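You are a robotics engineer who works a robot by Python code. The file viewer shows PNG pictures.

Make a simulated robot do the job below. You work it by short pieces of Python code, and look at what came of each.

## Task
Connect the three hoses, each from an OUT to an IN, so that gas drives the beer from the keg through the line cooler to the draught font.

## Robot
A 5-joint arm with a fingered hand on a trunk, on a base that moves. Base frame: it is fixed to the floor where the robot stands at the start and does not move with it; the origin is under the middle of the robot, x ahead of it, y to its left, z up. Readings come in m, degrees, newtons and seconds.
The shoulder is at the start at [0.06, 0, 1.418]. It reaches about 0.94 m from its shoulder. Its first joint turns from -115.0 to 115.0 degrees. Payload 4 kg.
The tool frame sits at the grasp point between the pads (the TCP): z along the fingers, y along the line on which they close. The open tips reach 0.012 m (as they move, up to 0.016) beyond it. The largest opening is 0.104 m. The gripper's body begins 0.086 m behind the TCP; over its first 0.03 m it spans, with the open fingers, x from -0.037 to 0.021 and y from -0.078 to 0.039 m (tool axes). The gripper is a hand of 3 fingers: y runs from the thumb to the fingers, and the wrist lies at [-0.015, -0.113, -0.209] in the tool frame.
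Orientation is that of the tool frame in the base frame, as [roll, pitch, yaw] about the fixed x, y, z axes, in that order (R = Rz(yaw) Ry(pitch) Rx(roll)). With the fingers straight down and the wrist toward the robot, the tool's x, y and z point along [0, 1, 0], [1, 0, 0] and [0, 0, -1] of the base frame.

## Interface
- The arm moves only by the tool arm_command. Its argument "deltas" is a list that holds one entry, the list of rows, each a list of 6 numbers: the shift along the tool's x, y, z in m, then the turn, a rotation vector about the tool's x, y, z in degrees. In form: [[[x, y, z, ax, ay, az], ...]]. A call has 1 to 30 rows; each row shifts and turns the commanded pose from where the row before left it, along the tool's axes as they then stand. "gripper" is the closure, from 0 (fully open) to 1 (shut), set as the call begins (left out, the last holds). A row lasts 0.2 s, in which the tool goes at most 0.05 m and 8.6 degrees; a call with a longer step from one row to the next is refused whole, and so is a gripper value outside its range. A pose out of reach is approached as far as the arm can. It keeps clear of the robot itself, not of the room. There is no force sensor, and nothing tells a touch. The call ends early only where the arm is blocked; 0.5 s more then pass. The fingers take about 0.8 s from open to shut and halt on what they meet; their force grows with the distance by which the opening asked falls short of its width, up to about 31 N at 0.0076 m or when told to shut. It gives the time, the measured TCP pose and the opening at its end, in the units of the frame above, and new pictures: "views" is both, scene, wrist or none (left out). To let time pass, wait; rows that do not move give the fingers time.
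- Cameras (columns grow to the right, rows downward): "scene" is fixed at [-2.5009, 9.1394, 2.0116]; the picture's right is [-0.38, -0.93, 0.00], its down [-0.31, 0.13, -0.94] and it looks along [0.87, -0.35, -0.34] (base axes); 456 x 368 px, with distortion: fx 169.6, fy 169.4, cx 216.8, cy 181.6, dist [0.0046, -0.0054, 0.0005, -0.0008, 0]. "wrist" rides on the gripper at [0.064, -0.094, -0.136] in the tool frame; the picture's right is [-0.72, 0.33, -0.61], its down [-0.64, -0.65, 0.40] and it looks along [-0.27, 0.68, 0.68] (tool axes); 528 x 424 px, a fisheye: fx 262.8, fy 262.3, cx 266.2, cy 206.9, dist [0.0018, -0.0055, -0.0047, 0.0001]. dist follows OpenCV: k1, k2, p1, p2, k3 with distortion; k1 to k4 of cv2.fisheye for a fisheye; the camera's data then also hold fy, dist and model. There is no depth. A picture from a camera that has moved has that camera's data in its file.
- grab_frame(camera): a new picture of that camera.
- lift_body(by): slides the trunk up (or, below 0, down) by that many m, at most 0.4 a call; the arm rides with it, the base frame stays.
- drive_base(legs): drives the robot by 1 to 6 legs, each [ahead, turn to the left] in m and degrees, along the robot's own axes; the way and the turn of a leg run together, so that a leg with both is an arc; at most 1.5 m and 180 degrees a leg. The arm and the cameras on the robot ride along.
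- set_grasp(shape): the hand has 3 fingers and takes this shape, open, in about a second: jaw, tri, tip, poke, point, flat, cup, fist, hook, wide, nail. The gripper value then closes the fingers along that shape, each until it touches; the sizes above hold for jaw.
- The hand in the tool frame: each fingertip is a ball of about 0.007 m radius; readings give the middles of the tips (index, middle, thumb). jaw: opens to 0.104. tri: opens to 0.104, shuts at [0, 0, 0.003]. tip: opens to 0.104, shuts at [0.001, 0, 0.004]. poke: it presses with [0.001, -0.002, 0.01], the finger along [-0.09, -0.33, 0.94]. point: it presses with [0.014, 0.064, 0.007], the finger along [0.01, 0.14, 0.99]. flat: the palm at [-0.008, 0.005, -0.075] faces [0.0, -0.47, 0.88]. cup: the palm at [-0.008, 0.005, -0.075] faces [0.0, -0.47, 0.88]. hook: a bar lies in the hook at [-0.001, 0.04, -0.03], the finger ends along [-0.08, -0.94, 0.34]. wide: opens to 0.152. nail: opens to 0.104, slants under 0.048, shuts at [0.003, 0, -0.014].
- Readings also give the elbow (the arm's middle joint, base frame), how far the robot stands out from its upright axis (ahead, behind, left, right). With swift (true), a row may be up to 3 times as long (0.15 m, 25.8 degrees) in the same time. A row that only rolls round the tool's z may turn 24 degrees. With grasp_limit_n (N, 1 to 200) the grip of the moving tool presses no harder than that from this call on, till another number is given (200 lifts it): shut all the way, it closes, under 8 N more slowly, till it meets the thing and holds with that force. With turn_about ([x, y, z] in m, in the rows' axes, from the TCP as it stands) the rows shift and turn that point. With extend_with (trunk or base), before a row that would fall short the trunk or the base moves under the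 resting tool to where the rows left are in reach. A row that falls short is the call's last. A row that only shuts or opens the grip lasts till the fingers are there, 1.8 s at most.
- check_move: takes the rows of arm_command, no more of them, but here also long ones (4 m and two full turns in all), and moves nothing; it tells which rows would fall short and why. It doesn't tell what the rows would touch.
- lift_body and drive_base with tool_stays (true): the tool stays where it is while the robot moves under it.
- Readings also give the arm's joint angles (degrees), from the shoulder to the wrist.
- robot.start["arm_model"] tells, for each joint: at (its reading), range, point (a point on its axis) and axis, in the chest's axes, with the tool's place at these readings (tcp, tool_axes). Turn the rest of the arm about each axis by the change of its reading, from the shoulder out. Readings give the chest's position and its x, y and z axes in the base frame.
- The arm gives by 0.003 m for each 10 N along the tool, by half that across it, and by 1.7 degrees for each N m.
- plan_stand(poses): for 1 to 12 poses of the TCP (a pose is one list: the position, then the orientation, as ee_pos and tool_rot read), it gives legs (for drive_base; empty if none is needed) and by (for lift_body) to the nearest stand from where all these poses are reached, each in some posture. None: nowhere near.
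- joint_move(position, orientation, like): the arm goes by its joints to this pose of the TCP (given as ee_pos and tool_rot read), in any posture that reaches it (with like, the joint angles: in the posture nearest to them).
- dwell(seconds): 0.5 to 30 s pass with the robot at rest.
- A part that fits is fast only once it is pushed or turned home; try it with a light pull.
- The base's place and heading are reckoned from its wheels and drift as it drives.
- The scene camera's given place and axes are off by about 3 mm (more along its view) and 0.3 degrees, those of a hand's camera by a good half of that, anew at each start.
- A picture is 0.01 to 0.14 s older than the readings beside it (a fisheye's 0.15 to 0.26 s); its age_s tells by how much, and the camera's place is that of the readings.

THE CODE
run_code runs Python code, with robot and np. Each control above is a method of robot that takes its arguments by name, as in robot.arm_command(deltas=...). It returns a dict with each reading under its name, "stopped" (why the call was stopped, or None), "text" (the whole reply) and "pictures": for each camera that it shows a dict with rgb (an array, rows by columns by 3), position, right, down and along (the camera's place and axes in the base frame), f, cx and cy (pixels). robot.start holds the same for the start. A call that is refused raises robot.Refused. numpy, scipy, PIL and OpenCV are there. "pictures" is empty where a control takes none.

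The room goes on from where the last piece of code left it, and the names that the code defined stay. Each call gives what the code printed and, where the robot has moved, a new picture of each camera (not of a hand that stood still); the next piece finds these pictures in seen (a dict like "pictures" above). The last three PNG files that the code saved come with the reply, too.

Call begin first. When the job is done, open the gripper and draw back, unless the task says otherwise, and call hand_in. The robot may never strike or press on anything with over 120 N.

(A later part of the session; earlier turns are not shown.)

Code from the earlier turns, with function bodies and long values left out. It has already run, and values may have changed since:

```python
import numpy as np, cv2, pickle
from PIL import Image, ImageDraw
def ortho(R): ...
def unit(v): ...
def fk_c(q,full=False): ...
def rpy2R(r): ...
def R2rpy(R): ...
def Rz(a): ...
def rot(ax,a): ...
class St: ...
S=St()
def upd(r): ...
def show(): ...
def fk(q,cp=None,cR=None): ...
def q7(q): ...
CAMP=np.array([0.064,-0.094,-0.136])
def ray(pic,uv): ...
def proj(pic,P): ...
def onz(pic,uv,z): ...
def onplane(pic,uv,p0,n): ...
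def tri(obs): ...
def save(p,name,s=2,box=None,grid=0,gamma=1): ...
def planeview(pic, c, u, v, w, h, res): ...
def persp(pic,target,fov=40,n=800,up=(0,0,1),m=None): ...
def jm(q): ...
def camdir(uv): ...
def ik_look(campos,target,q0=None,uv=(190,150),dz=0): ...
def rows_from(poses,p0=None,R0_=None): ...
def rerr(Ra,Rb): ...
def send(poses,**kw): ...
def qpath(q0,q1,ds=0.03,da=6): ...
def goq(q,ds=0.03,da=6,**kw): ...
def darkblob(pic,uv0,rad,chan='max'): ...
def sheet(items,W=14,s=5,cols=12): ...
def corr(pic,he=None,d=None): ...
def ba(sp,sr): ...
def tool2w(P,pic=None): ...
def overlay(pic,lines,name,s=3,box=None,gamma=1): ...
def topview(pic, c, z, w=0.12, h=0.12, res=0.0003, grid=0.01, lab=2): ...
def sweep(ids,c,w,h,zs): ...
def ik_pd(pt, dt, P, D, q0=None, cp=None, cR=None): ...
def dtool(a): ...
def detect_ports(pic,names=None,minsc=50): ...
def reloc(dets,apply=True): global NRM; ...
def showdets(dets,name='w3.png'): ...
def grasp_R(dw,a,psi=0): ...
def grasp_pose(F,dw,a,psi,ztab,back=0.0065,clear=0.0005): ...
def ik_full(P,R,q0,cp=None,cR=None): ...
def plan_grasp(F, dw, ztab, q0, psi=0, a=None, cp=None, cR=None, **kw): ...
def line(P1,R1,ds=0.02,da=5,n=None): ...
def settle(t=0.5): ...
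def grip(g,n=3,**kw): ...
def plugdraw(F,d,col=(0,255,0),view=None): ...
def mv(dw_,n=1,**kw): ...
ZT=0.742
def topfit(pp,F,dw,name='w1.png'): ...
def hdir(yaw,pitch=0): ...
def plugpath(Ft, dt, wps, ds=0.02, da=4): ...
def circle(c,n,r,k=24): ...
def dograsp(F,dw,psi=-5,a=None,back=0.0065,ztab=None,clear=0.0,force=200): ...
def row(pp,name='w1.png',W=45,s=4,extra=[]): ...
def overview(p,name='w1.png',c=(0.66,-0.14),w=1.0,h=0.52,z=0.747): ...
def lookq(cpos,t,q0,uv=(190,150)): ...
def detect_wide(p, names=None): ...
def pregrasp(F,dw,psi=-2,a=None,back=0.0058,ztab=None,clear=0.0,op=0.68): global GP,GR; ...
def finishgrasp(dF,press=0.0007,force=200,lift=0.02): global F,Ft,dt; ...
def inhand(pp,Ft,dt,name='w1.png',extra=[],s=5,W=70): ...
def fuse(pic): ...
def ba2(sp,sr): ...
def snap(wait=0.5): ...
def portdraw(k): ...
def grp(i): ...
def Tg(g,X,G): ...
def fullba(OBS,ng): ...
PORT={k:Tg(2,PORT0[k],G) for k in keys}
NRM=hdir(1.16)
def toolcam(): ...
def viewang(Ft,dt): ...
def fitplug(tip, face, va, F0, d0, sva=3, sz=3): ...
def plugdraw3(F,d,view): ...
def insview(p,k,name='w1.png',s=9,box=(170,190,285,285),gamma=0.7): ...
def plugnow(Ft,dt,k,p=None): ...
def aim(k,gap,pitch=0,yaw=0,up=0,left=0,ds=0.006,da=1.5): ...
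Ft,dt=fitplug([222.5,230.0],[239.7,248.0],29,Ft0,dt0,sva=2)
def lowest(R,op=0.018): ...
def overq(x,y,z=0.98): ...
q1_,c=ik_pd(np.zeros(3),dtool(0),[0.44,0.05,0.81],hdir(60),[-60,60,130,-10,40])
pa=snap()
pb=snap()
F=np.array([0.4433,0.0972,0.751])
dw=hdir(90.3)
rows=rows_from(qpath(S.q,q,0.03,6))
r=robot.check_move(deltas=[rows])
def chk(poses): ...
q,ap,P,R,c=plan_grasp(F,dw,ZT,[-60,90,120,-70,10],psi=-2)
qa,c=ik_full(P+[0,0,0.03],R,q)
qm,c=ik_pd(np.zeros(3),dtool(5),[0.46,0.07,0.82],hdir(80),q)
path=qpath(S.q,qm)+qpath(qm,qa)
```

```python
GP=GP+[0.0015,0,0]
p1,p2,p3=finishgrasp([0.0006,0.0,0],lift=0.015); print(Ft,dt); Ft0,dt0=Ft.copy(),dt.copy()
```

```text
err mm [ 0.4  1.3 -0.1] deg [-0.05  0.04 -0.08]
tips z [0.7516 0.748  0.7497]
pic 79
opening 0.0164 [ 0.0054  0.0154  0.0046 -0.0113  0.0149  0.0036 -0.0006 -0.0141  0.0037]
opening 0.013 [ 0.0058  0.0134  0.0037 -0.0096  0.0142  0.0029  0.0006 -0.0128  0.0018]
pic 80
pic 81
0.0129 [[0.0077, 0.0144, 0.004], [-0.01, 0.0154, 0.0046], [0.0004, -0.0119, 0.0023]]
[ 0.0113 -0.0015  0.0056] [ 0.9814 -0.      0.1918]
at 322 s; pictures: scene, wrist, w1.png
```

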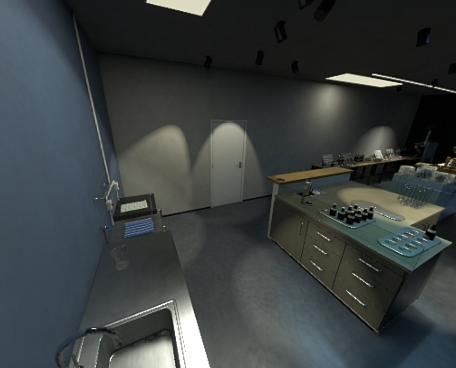

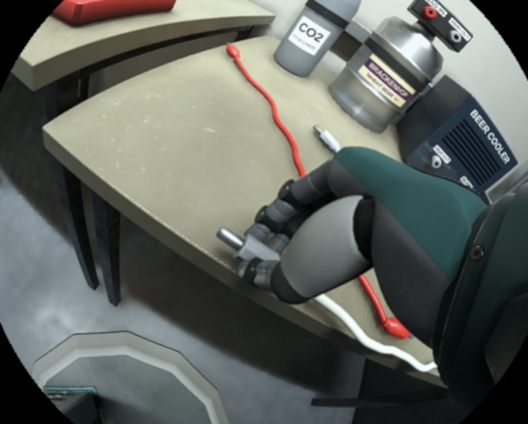

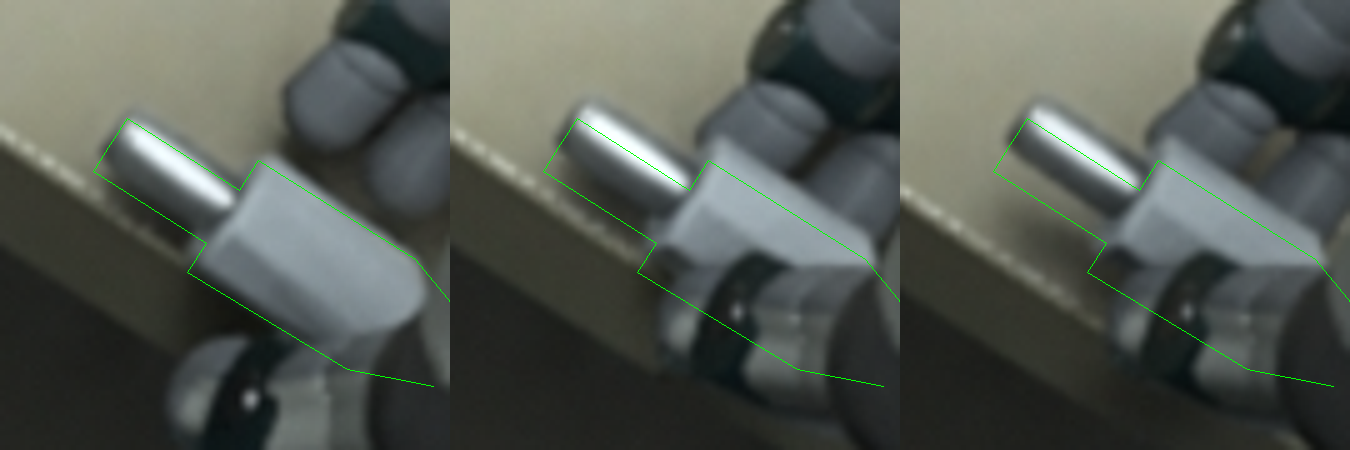

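```python
Ft,dt=fitplug([219.5,230.9],[242.5,246.1],None,Ft0,dt0); Ft0,dt0=Ft.copy(),dt.copy()
pp=[p3]
poses,qs=plugpath(Ft,dt,[([0.47,0.10,0.80],hdir(85,5)),([0.53,0.105,0.84],hdir(76,10)),([0.60,0.09,0.86],hdir(62,12))],ds=0.015,da=3); print(qs[::3].round(0))
if chk(poses):
    send(poses); pp.append(snap()); print(S.op,S.r['fingertips'])
    upd(robot.lift_body(by=-0.17,tool_stays=True)); show(); pp.append(snap())
    row(pp,s=5)
```

```text
F [11.3292  1.825   4.7021] rot y,z [2.2 0.3] view angle 9.5 res [ 0.9  0.4 -1.4 -0.3  0.  -0.6  0.1  0.1  1.4]
[[-63. 102. 116. -78.  19.]
 [-62.  95. 120. -74.  24.]
 [-61.  89. 121. -69.  29.]
 [-59.  83. 120. -59.  35.]
 [-56.  78. 116. -47.  41.]]
every row is in reach
  err mm [0.7 1.3 0.5] deg [ 0.14 -0.17  0.06]
pic 82
0.0129 [[0.0057, 0.0137, 0.0044], [-0.0103, 0.0142, 0.0038], [0.0009, -0.0134, 0.0024]]
t 328.6 p [0.5936 0.081  0.8614] rpy [-168.7, -20.7, 60.4] q [-56.4  46.7 137.  -36.3  41.1] op 0.0128 base [  0.161    0.0451 -49.7   ] chest [0.1618 0.0466 1.2196]
pic 83
at 329 s; pictures: scene, wrist, w1.png
```

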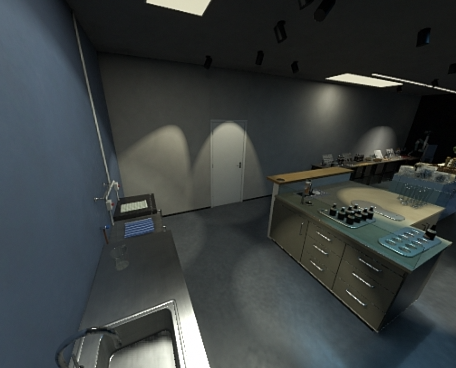

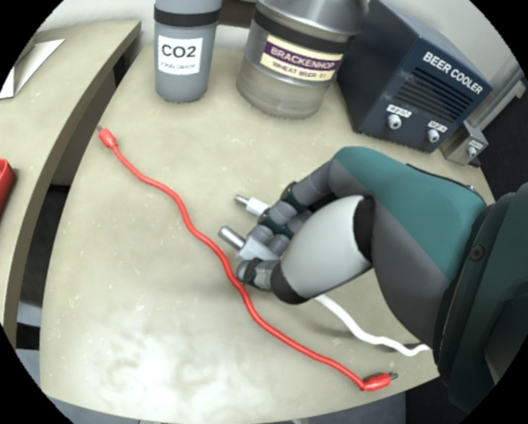

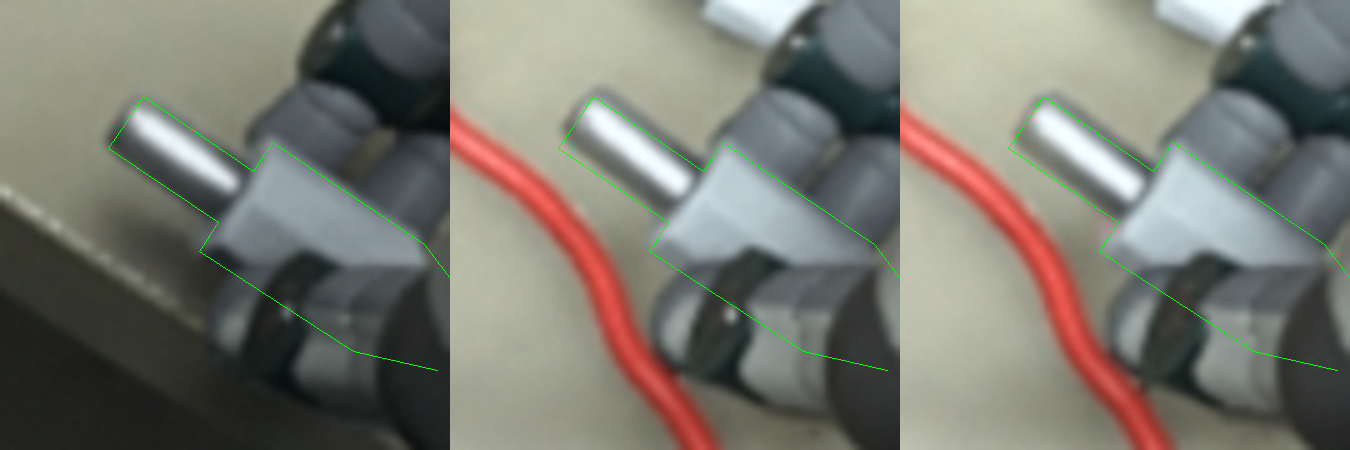

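```python
K='coolL'; X=PORT[K]; pp=[pp[-1]]
for w in [[([0.70,0.02,0.87],hdir(42,10))],[([0.77,-0.08,0.86],hdir(24,8))],[([0.80,-0.165,0.825],hdir(8,4)),(X-NRM*0.045,hdir(3,1)),(X-NRM*0.030,NRM)]]:
    poses,qs=plugpath(Ft,dt,w,ds=0.015,da=3); send(poses); pp.append(snap()); print(S.op,S.r['fingertips'],S.q)
    if S.op<0.005: break
row(pp,W=45,name='w2.png'); p=pp[-1]; plugnow(Ft,dt,K,p); insview(p,K)
```

```text
err mm [-0.2 -2.  -0.5] deg [ 0.06 -0.05 -0.01]
pic 84
0.0128 [[0.0057, 0.0137, 0.0044], [-0.0103, 0.0142, 0.0038], [-0.0004, -0.0137, 0.002]] [-46.7  47.  118.2  -9.5  50.6]
  err mm [-0.1 -0.2 -0.2] deg [ 0.18  0.28 -0.23]
pic 85
0.0128 [[0.0048, 0.0123, 0.0034], [-0.0103, 0.0142, 0.0038], [-0.0004, -0.0137, 0.002]] [-37.3  54.6  98.5   8.4  59. ]
  err mm [-1.1  1.6  1.8] deg [-0.03 -0.21  0.14]
pic 86
0.0114 [[0.0054, 0.0118, 0.0036], [-0.0117, 0.0116, 0.0017], [-0.0002, -0.0133, 0.0031]] [-29.2  74.7  62.8  34.6  74.5]
tip rel port mm: along -12.6 left 2.1 up 0.9  yaw 0.2 pitch 0.2
at 338 s; pictures: scene, wrist, w2.png, w1.png
```

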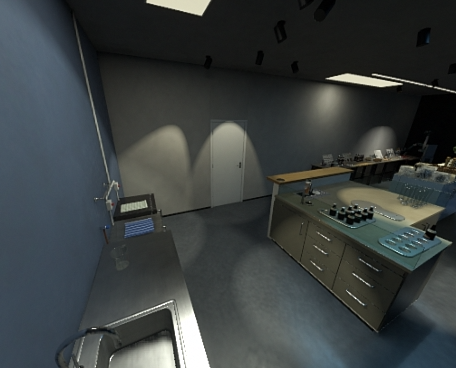

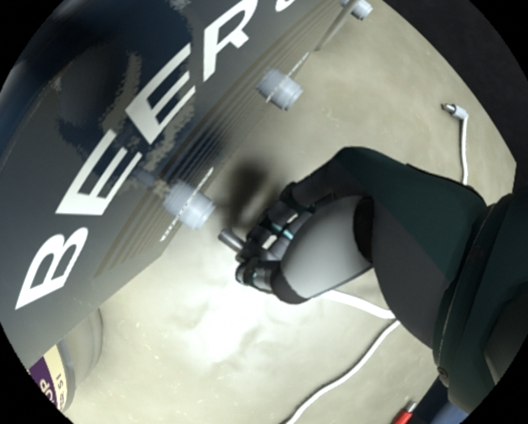

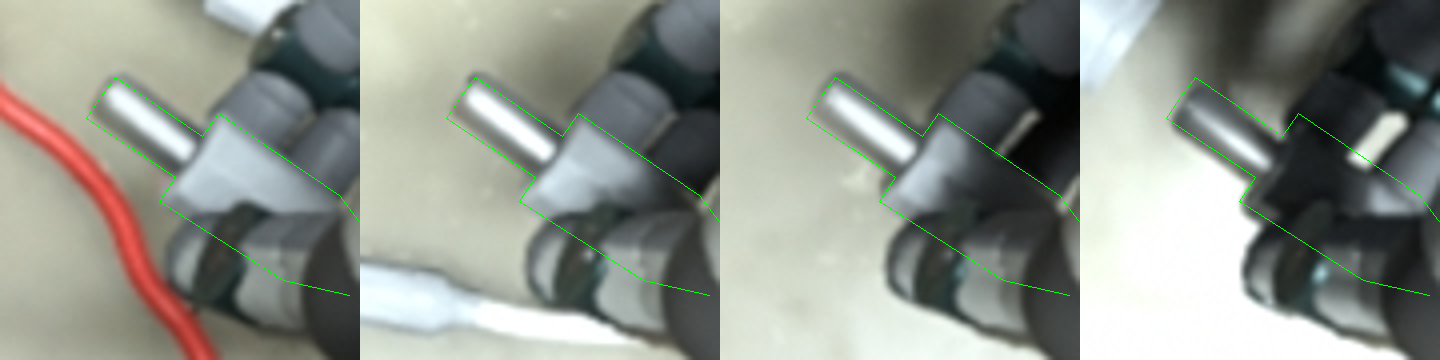

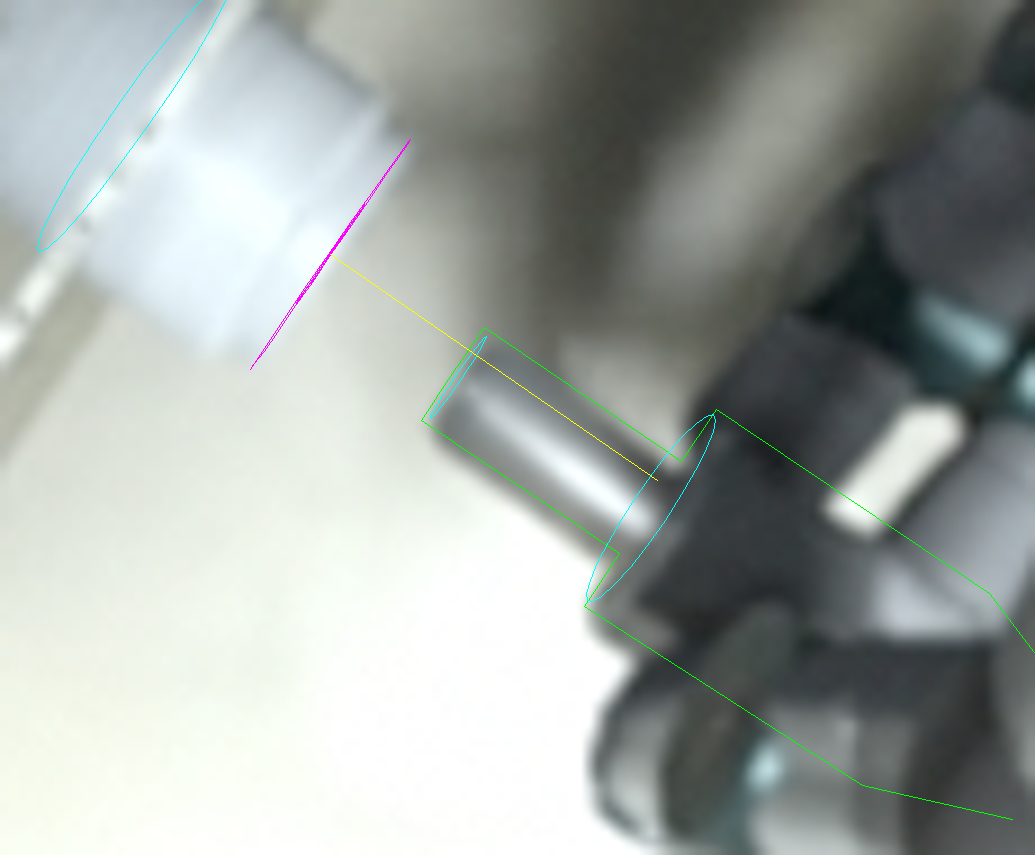

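```python
pa=snap(0)
Ft,dt=fitplug([220.4,232.6],[240.8,247.3],None,Ft0,dt0); plugnow(Ft,dt,K,pa)
Image.fromarray(np.hstack([np.array(save(x,None,10,(208,215,272,275),grid=10,gamma=0.45)) for x in (p,pa)])).save('w2.png')
insview(pa,K)
```

```text
pic 87
F [11.5221 -0.526   3.3858] rot y,z [ 8.3 -2.9] view angle 18.1 res [-0.8 -0.8  1.   1.1  0.   0.3 -1.   0.6  0.5]
tip rel port mm: along -12.8 left 2.5 up 5.9  yaw -2.1 pitch 8.6
at 342 s; pictures: w2.png, w1.png
```

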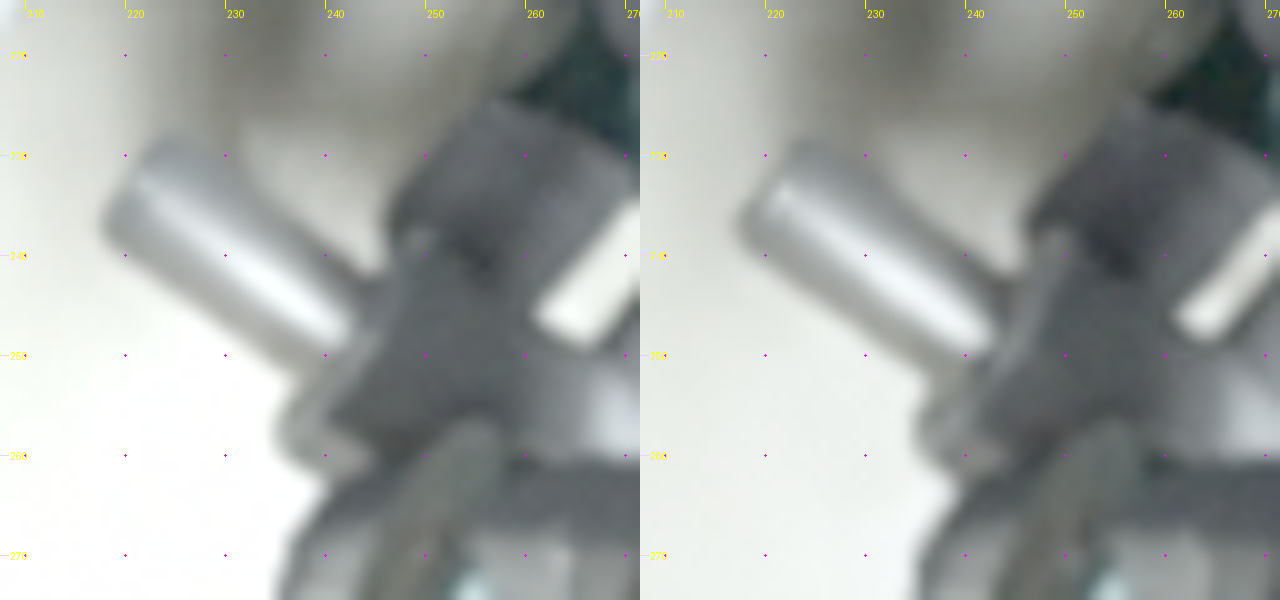

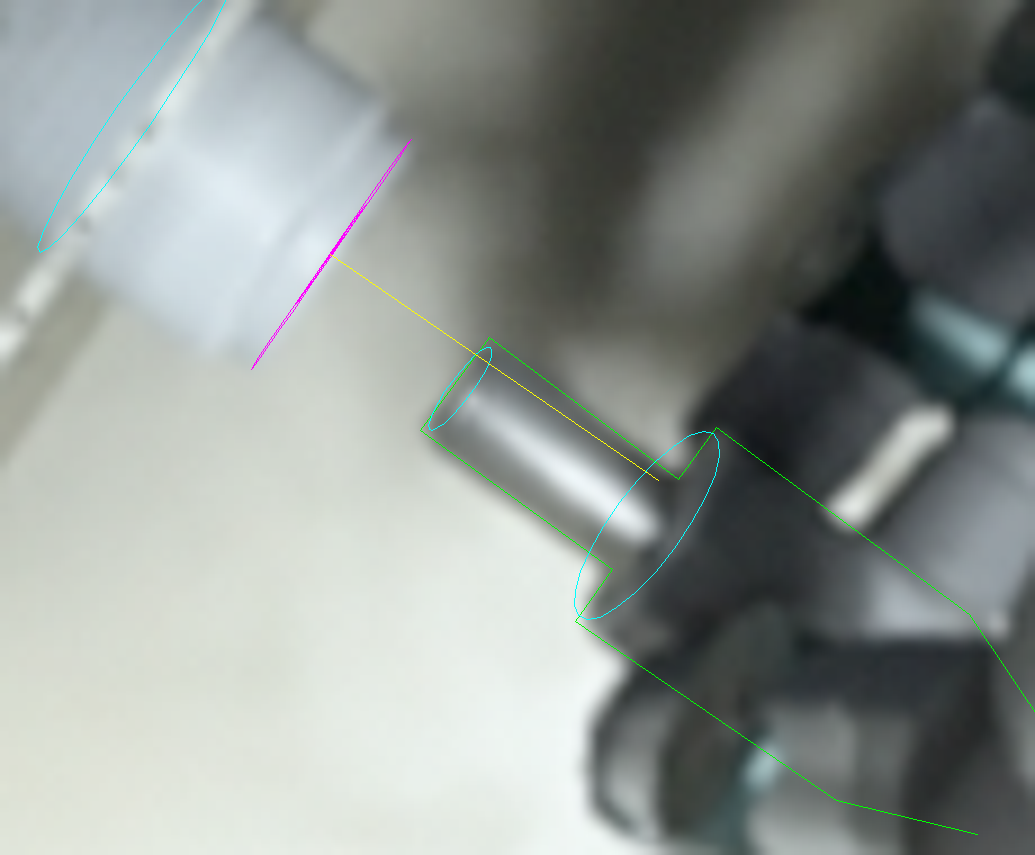

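```python
Ft,dt=fitplug([220.6,232.8],[242.3,248.2],12,Ft0,dt0,sva=2); plugnow(Ft,dt,K,pa)
def servo(k,p,gap,pitch=None,yaw=None,up=0,left=0,ds=0.005,da=1.5):
    # relative move from the fused pose of picture p
    side=np.cross([0,0,1],NRM); d0=p['tR']@dt
    y0=np.degrees(np.arctan2(NRM[1],NRM[0]))
    d=hdir(np.degrees(np.arctan2(d0[1],d0[0])) if yaw is None else y0+yaw, np.degrees(np.arcsin(d0[2])) if pitch is None else pitch)
    tip=PORT[k]-NRM*gap+[0,0,up]+side*left
    tipt=Ft+0.018*dt; tip0=p['tp']+p['tR']@tipt
    # express in the raw reading's frame
    dR=S.R@p['tR'].T; tipraw=S.p+S.R@tipt+(tip-tip0); d=dR@d
    poses,qs=plugpath(Ft,dt,[(tipraw-0.018*d,d)],ds=ds,da=da); return send(poses)
servo(K,pa,0.003,pitch=3,yaw=0); p=snap(); plugnow(Ft,dt,K,p); insview(p,K); print(S.op,S.r['fingertips'],'cam',p['position'])
```

```text
F [10.529   0.1348  4.0564] rot y,z [2.6 0.1] view angle 12.0 res [ 0.  -0.  -0.1  0.1 -0.  -0.1  0.   0.2  0.5]
tip rel port mm: along -13.4 left 2.7 up 2.9  yaw -1.3 pitch 2.3
  err mm [ 0.6 -1.5 -2.3] deg [ 0.17  0.04 -0.05]
pic 88
tip rel port mm: along -2.5 left -1.0 up -0.4  yaw -0.1 pitch 3.0
0.0112 [[0.0054, 0.0118, 0.0036], [-0.0117, 0.013, 0.0022], [-0.0002, -0.0133, 0.0031]] cam [ 0.8656 -0.1943  0.9745]
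at 344 s; pictures: scene, wrist, w1.png
```

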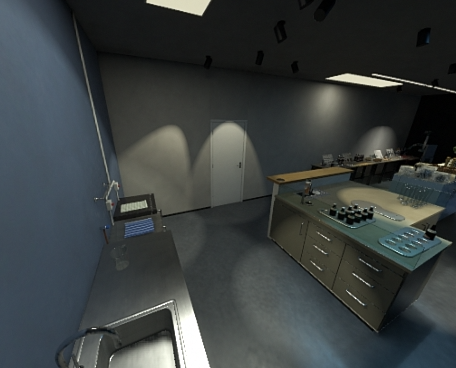

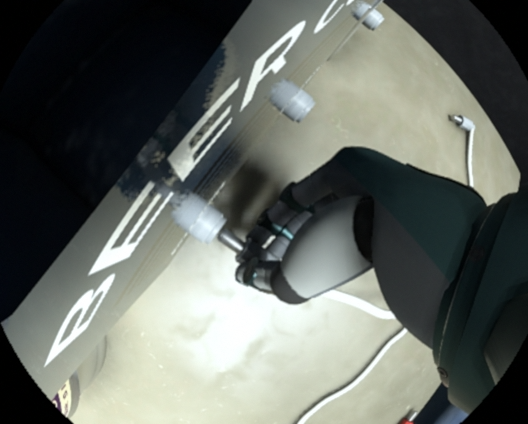

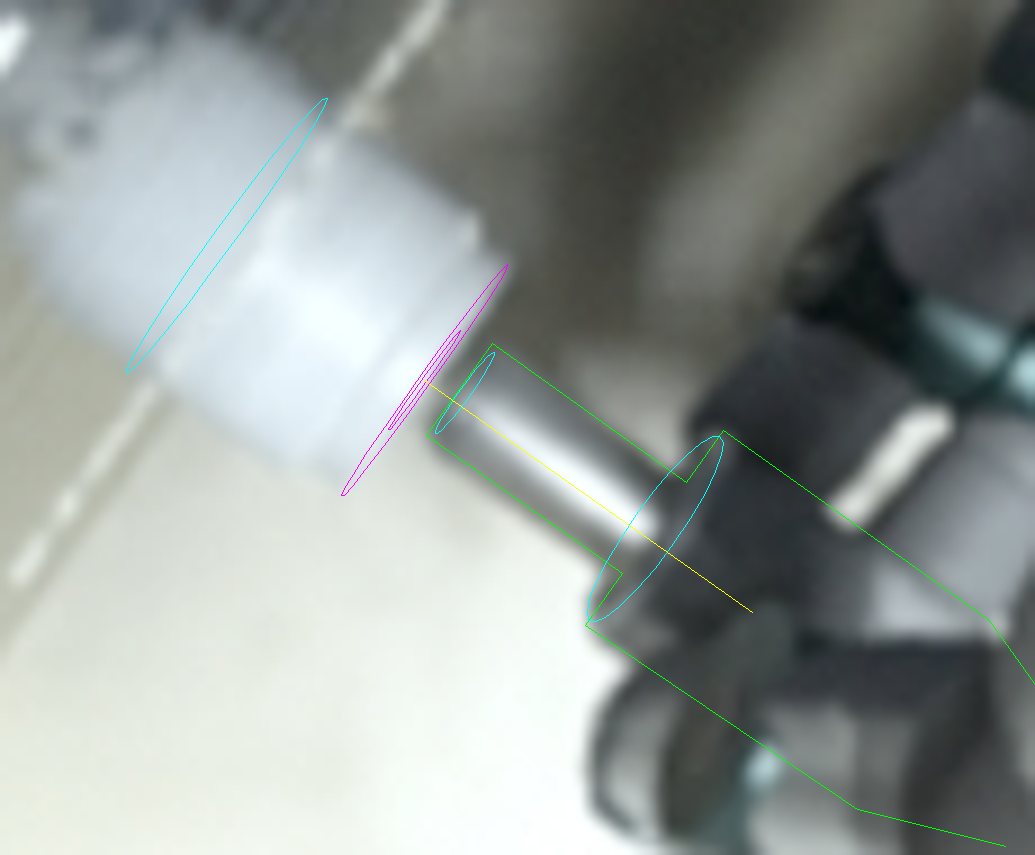

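```python
def push(d,left=0,up=0,dpitch=0,ds=0.002):
    side=np.cross([0,0,1],NRM); d0=S.R@dt; tip=S.p+S.R@(Ft+0.018*dt)+NRM*d+side*left+[0,0,up]
    d1=rot(side,-dpitch)@d0
    poses,qs=plugpath(Ft,dt,[(tip-0.018*d1,d1)],ds=ds,da=1); return send(poses)
push(0.007,left=0.0006); p=snap(); plugnow(Ft,dt,K,p); insview(p,K); print(S.op,S.r['fingertips'],'cam',p['position'])
```

```text
err mm [ 0.3 -0.1  0. ] deg [-0.01 -0.01  0.11]
pic 89
tip rel port mm: along 4.6 left -0.2 up -0.8  yaw -0.1 pitch 3.0
0.0118 [[0.0054, 0.0118, 0.0036], [-0.0117, 0.013, 0.0022], [0.0, -0.0126, 0.0028]] cam [ 0.8727 -0.194   0.9741]
at 348 s; pictures: scene, wrist, w1.png
```

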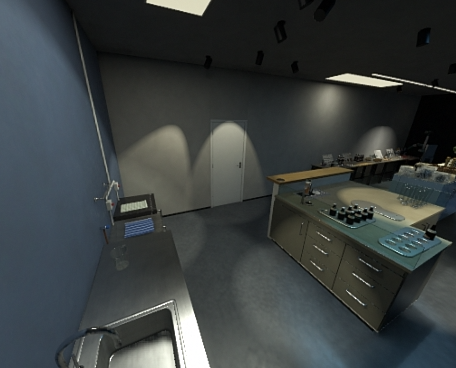

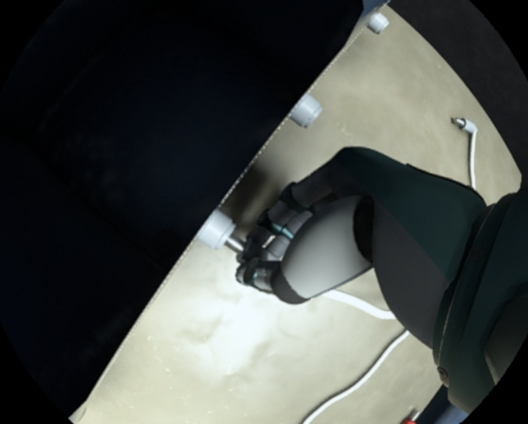

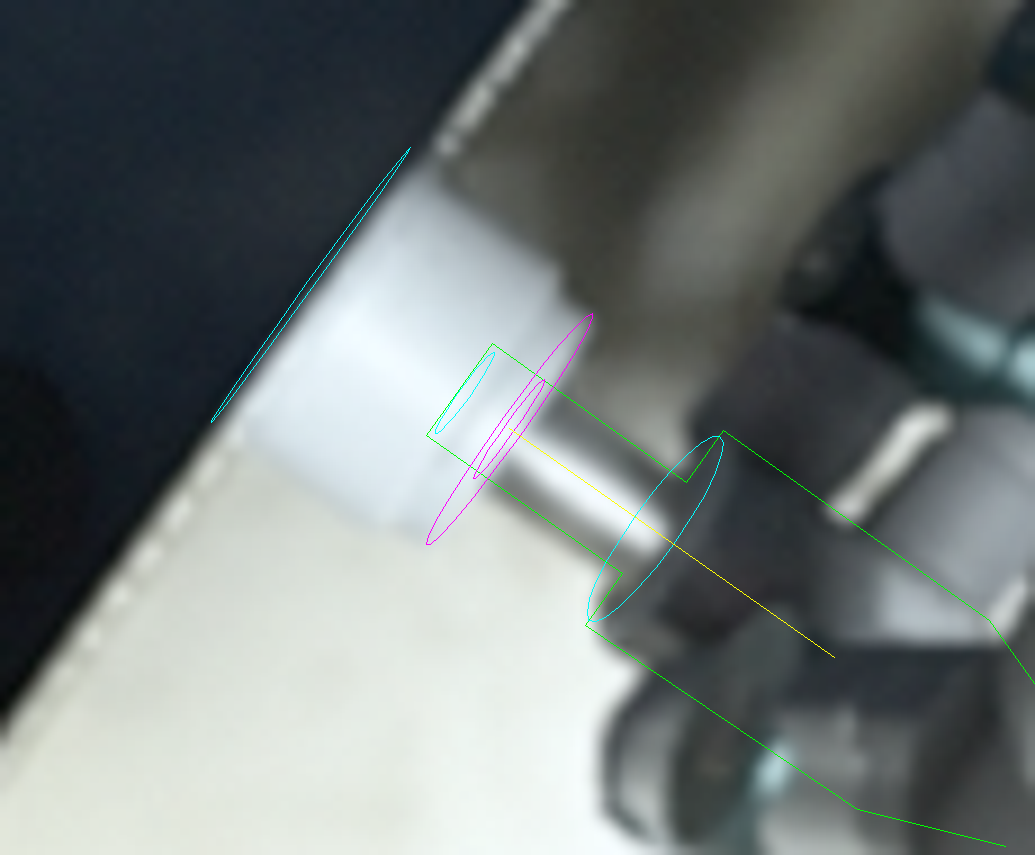

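```python
ims=[]
for d,u in [(0.005,0.0008),(0.005,0.0008),(0.004,0.0003),(0.003,0)]:
    push(d,up=u); p=snap(); plugnow(Ft,dt,K,p); print(S.op,np.array(S.r['fingertips']).ravel()*1000,'cam',p['position'],R2rpy(p['tR']).round(2)); ims.append(np.array(insview(p,K,None,4,(190,190,330,310))))
Image.fromarray(np.vstack([np.hstack(ims[:2]),np.hstack(ims[2:])])).save('w1.png')
```

```text
err mm [-2.4  0.2  2.3] deg [0.08 0.09 0.11]
pic 90
tip rel port mm: along 8.4 left -0.4 up 1.0  yaw -0.2 pitch 2.9
0.0119 [  5.4  11.8   3.6 -11.7  13.    2.2   0.  -12.6   2.8] cam [ 0.8769 -0.1942  0.9759] [-145.42   -8.18   -3.56]
  err mm [-0.7  0.7 -1.4] deg [ 0.02 -0.    0.  ]
pic 91
tip rel port mm: along 12.6 left -0.2 up 0.6  yaw -0.2 pitch 2.9
0.0119 [  5.4  11.8   3.6 -11.7  13.    2.2   0.  -12.6   2.8] cam [ 0.8811 -0.1942  0.9754] [-145.37   -8.19   -3.54]
  err mm [-1.6 -0.5 -0.3] deg [ 0.09  0.19 -0.09]
pic 92
tip rel port mm: along 13.7 left -0.5 up 0.3  yaw -0.3 pitch 2.5
0.0118 [  7.7  12.5   2.9 -11.7  13.    2.2  -1.  -13.3   3.2] cam [ 0.8832 -0.1951  0.9751] [-145.21   -7.84   -3.68]
  err mm [-3.   0.1 -0.2] deg [ 0.08  0.4  -0.1 ]
pic 93
tip rel port mm: along 16.4 left 1.1 up 0.4  yaw -0.4 pitch 2.4
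0.011 [  8.1   8.4   2.2  -9.9  14.6   3.5  -5.4 -11.4   1.5] cam [ 0.8864 -0.1936  0.9752] [-145.2    -7.66   -3.76]
at 355 s; pictures: scene, wrist, w1.png
```

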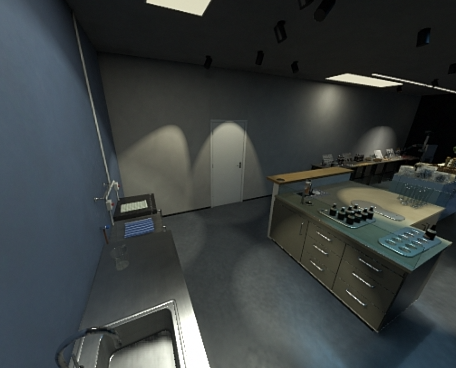

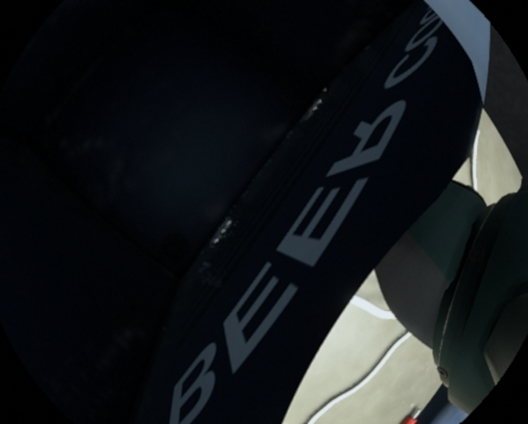

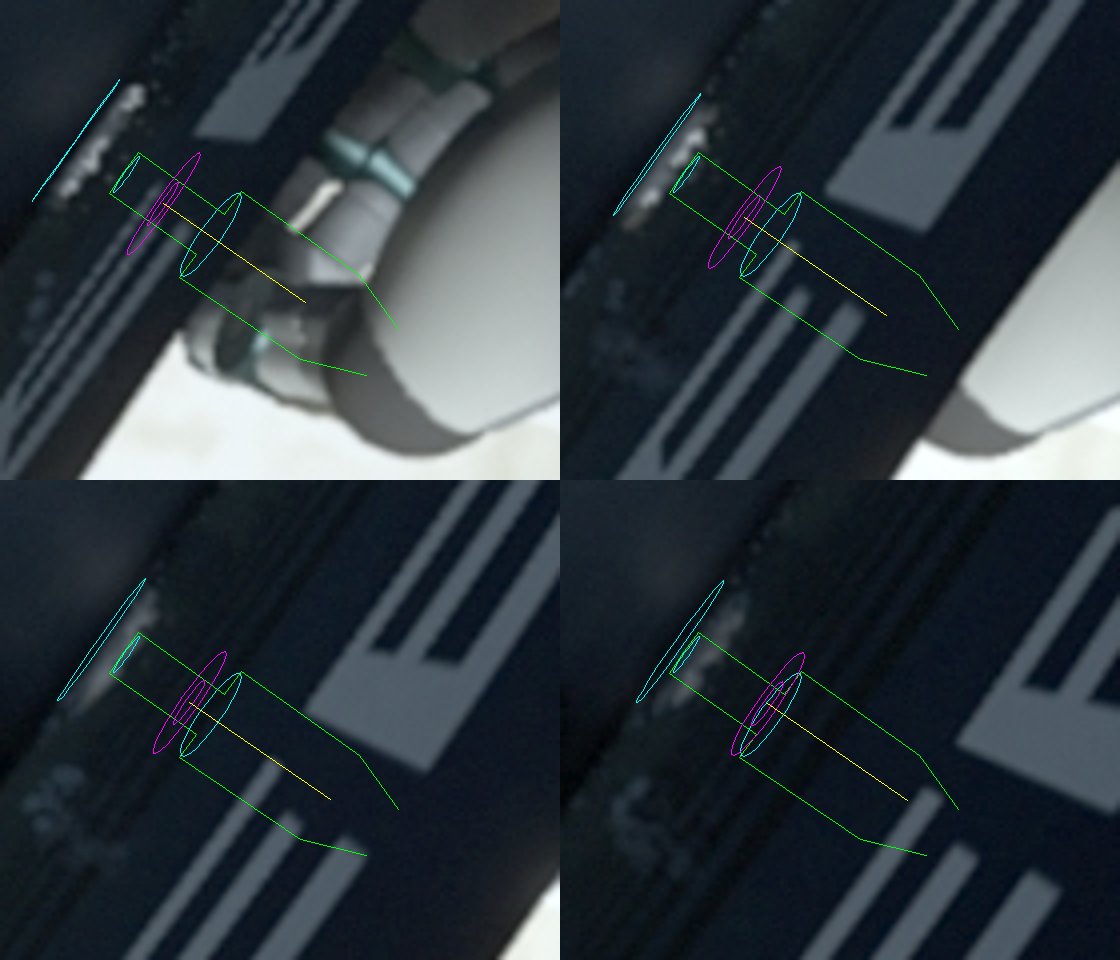

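```python
push(-0.005); settle(); print(S.op,np.array(S.r['fingertips']).ravel()*1000)
grip(0.68,4); push(-0.012,ds=0.004); p=snap(); plugnow(Ft,dt,K,p)
def seatview(p,k,name='w1.png',s=9,W=50):
    X=PORT[k]; c=np.round(proj(p,X-NRM*0.008)); side=np.cross([0,0,1],NRM)
    L=portdraw(k)[1:2]+[(np.array([X-NRM*t+side*0.012,X-NRM*t+side*0.016]),(0,255,0)) for t in np.arange(0,0.031,0.005)]
    return overlay(p,L,name,s,tuple(np.r_[c-W,c+W]),0.6)
seatview(p,K)
```

```text
err mm [ 4.8 -0.1  1.7] deg [-0.09 -0.4  -0.  ]
0.0108 [  8.8   6.    1.7 -11.7  14.9   4.4  -4.6 -11.5   2.1]
opening 0.0361 [ 0.0072  0.0236  0.0039 -0.0114  0.0239  0.0038  0.0005 -0.0253  0.0019]
  err mm [0.1 0.3 0.5] deg [ 0.02  0.11 -0.01]
pic 94
tip rel port mm: along 4.9 left 0.3 up 2.1  yaw -0.1 pitch 3.0
at 360 s; pictures: scene, wrist, w1.png
```

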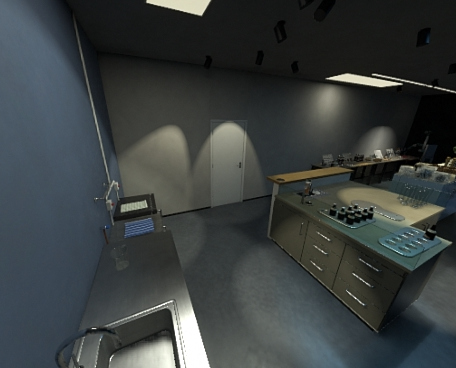

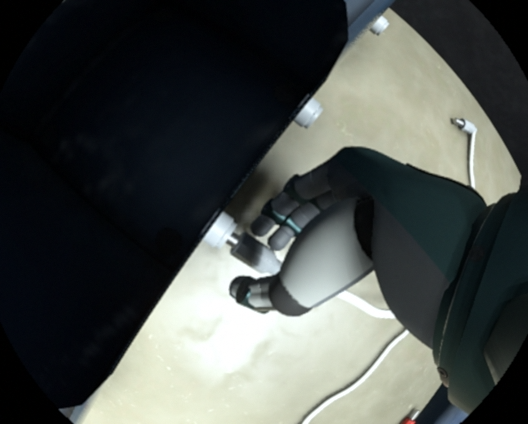

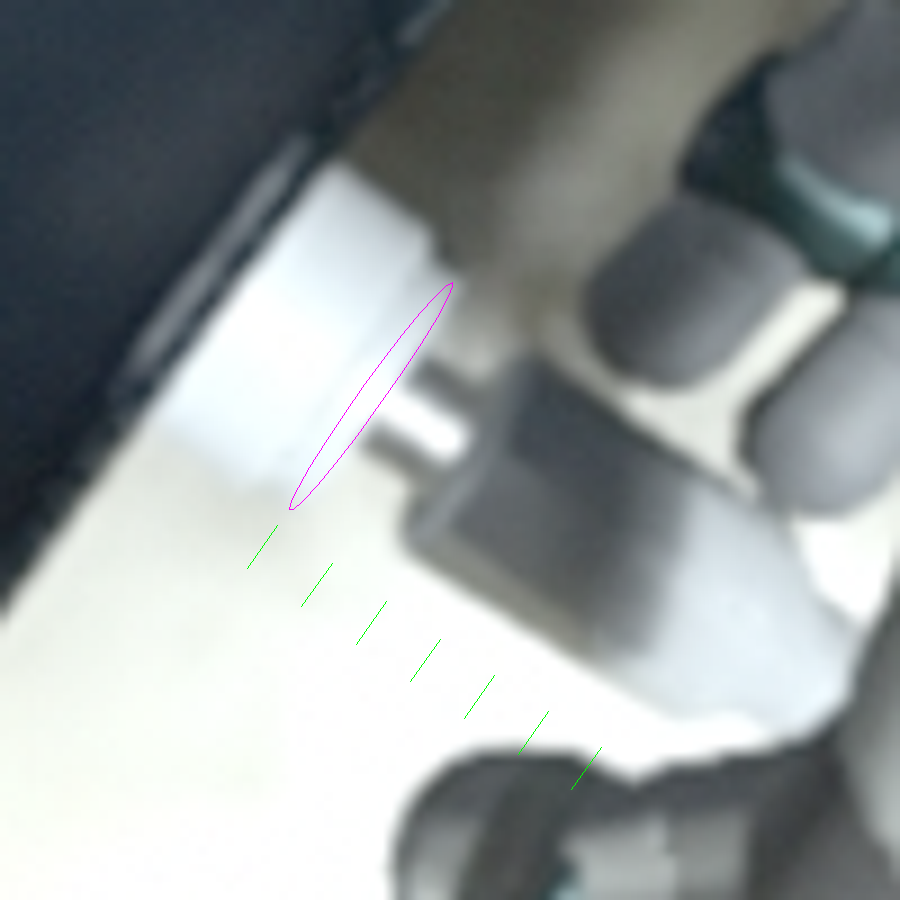

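```python
PC=np.array([-0.002,0,0.003])
def axispose(k,back,a,q0=None,up=0,left=0):
    side=np.cross([0,0,1],NRM)
    q,c=ik_pd(PC,dtool(a),PORT[k]-NRM*back+[0,0,up]+side*left,NRM,S.q if q0 is None else q0); assert c<0.02,(q,c); return q
def axispath(k,steps,**kw):
    q=S.q; poses=[]
    for back,a in steps:
        q2=axispose(k,back,a,q,**kw); poses+=qpath(q,q2,0.008,4); q=q2
    return poses,q
grip(0.58,2)
poses,q=axispath(K,[(0.042,10),(0.045,20),(0.045,30),(0.045,40),(0.045,50),(0.043,60)]); print(q,fk(q)[1].round(2))
if chk(poses):
    send(poses); p=snap(); seatview(p,K,s=7,W=65); print(S.r['fingertips'])
```

```text
opening 0.0401 [ 0.0064  0.0292  0.0037 -0.0111  0.0292  0.0031 -0.0016 -0.0299  0.003 ]
[-29.6294  72.995   94.2101 -34.584  108.0509] [[ 0.5  -0.    0.87]
 [-0.51 -0.81  0.29]
 [ 0.7  -0.59 -0.4 ]]
every row is in reach
  err mm [ 0.7 -0.3 -0.1] deg [-0.17  0.43  0.4 ]
pic 95
[[0.0064, 0.0292, 0.0037], [-0.0111, 0.0292, 0.0031], [-0.0003, -0.0297, 0.0025]]
at 366 s; pictures: scene, wrist, w1.png
```

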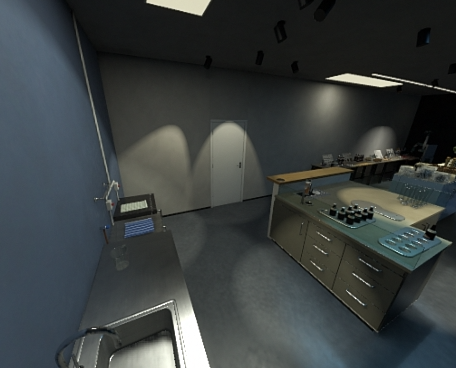

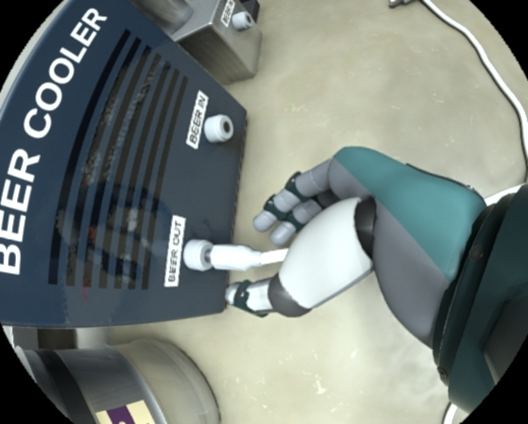

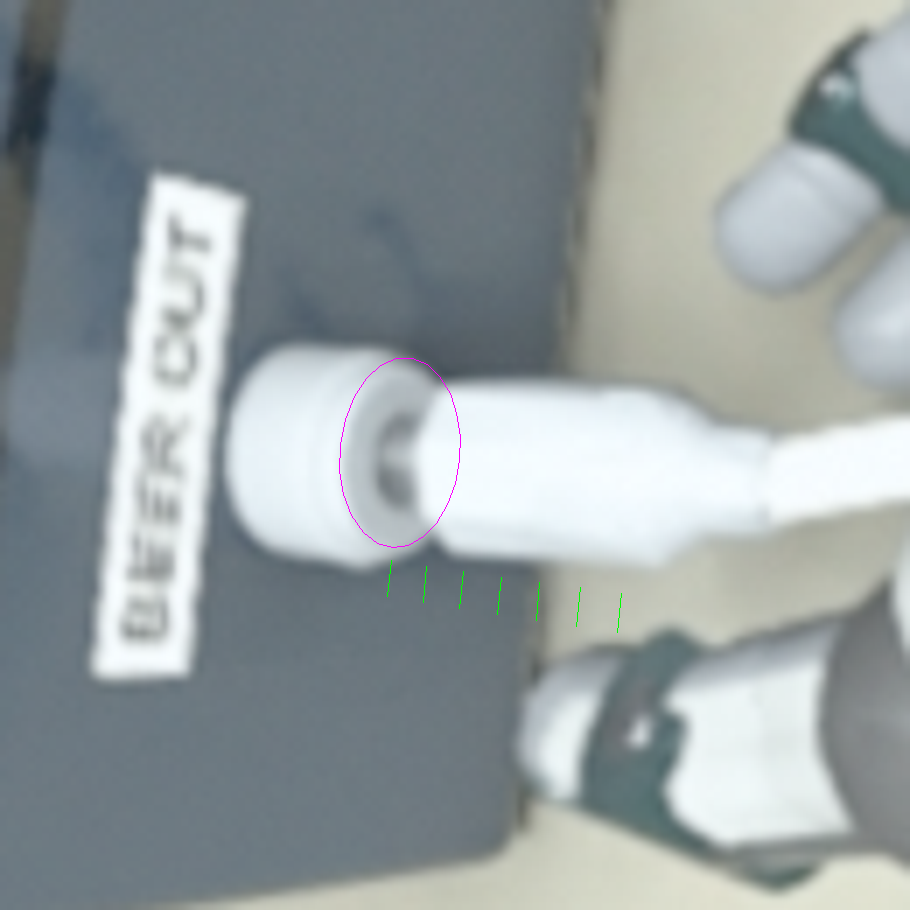

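```python
def shove(d,ds=0.002,**kw):
    tip=S.p+S.R@PC+NRM*d; dd=dtool(A_)
    poses,qs=plugpath(PC,dd,[(tip,S.R@dd)],ds=ds); rows=rows_from(poses)
    return upd(robot.arm_command(deltas=[rows],**kw))
def handback(p,k): return -(p['tp']+p['tR']@PC-PORT[k])@NRM*1000
A_=60
poses,q=axispath(K,[(0.041,60)],up=-0.0005); send(poses)
grip(1,5,grasp_limit_n=6); grip(1,4,grasp_limit_n=200); p=snap(); ims=[np.array(seatview(p,K,None,4,55))]; print('back',handback(p,K))
for i in range(3):
    shove(0.003); p=snap(); print('back',round(handback(p,K),1),S.op,np.array(S.r['fingertips']).ravel()*1000); ims.append(np.array(seatview(p,K,None,4,55)))
Image.fromarray(np.vstack([np.hstack(ims[:2]),np.hstack(ims[2:])])).save('w1.png')
```

```text
err mm [-0.8 -1.4  0.2] deg [ 0.11 -0.22 -0.2 ]
opening 0.0031 [ 0.006   0.01    0.0046 -0.0115  0.0057  0.005   0.0002 -0.0134  0.0032]
opening 0.0023 [ 0.0052  0.0081  0.0035 -0.0118  0.0055  0.0051 -0.0005 -0.0124  0.0029]
pic 96
back 42.17944472306915
pic 97
back 40.9 0.0027 [  6.5   7.1   3.2 -11.8   5.1   4.9  -0.5 -12.4   2.9]
pic 98
back 40.8 0.0029 [  6.5   7.1   3.2 -11.8   5.1   4.9  -0.5 -12.4   2.9]
pic 99
back 38.0 0.0026 [  6.5   7.1   3.2 -11.8   5.1   4.9  -0.5 -12.4   2.9]
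at 375 s; pictures: scene, wrist, w1.png
```

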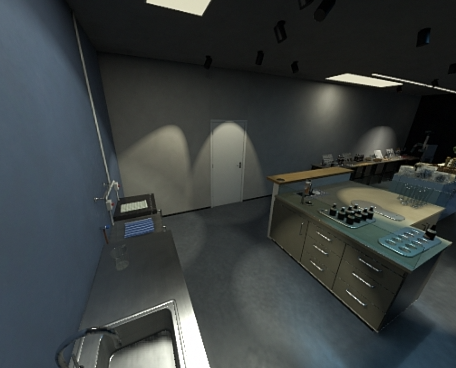

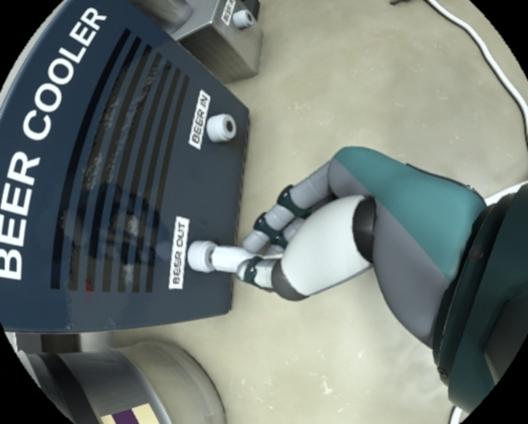

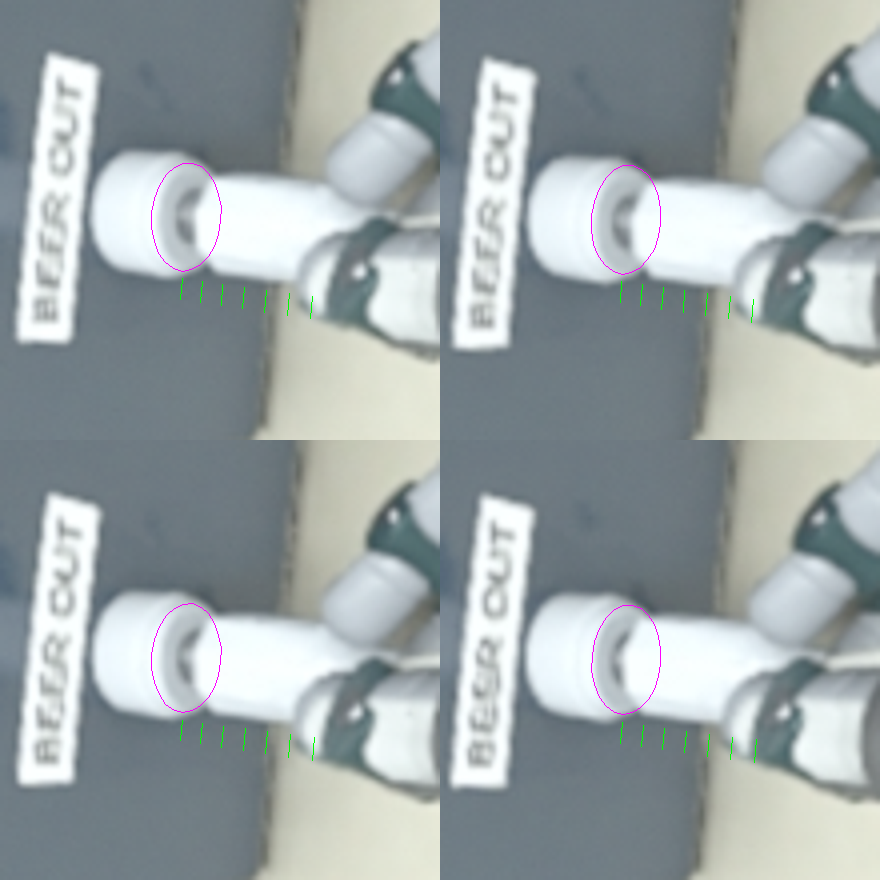

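```python
ims=[]; cmd=9
for i in range(4):
    shove(0.002); cmd+=2; p=snap(); b=handback(p,K); print('back',round(b,1),'deflection',round(cmd-(42.2-b),1),S.op,np.array(S.r['fingertips']).ravel()*1000); ims.append(np.array(seatview(p,K,None,4,55)))
    if cmd-(42.2-b)>9: break
while len(ims)<4: ims.append(ims[0]*0)
Image.fromarray(np.vstack([np.hstack(ims[:2]),np.hstack(ims[2:])])).save('w1.png')
```

```text
pic 100
back 35.1 deflection 3.9 0.0 [  6.5   7.1   3.2 -11.8   3.2   3.9   1.3 -10.9   3.1]
pic 101
back 35.1 deflection 5.9 0.0 [  6.5   7.1   3.2 -10.2   4.    4.9   1.3 -10.9   3.1]
pic 102
back 34.9 deflection 7.7 0.0 [  6.5   7.1   3.9 -12.1   3.6   4.9   1.3  -9.9   2.4]
pic 103
back 35.3 deflection 10.1 0.0 [  5.7   7.    3.  -11.4   2.8   5.6   1.3 -12.5   3.7]
at 384 s; pictures: scene, wrist, w1.png
```

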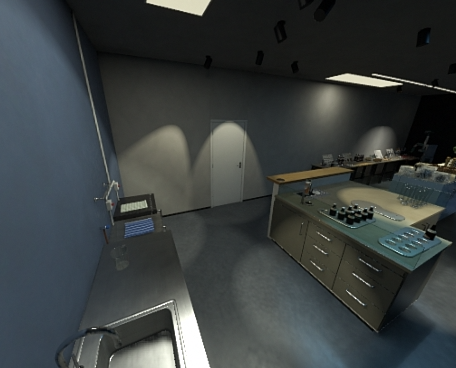

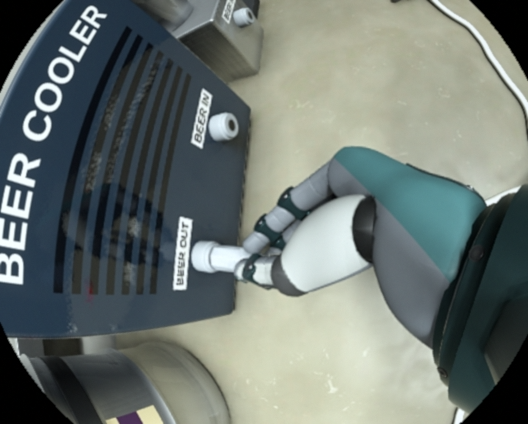

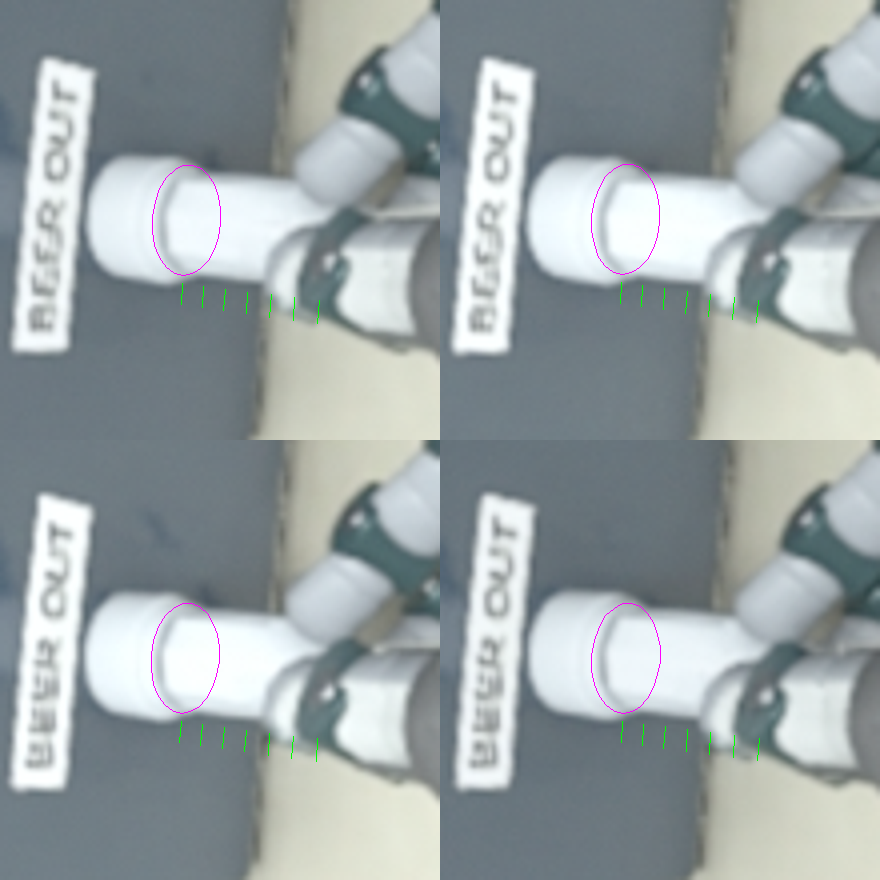

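```python
shove(-0.010); p=snap(); print('back',round(handback(p,K),1))
shove(-0.003); p=snap(); print('back',round(handback(p,K),1)); ims=[np.array(seatview(p,K,None,6,50))]
shove(0.002); grip(0.58,4)
poses,q=axispath(K,[(0.04,50),(0.04,40),(0.04,30),(0.035,20)],up=0.002); send(poses); p=snap(); ims.append(np.array(seatview(p,K,None,6,50)))
Image.fromarray(np.hstack(ims)).save('w1.png')
```

```text
pic 104
back 35.8
pic 105
back 36.3
opening 0.0419 [ 0.0059  0.029   0.0038 -0.0108  0.0285  0.0034  0.     -0.03    0.0019]
  err mm [ 1.8 -0.1 -0.7] deg [-0.06 -0.06 -0.07]
pic 106
at 395 s; pictures: scene, wrist, w1.png
```

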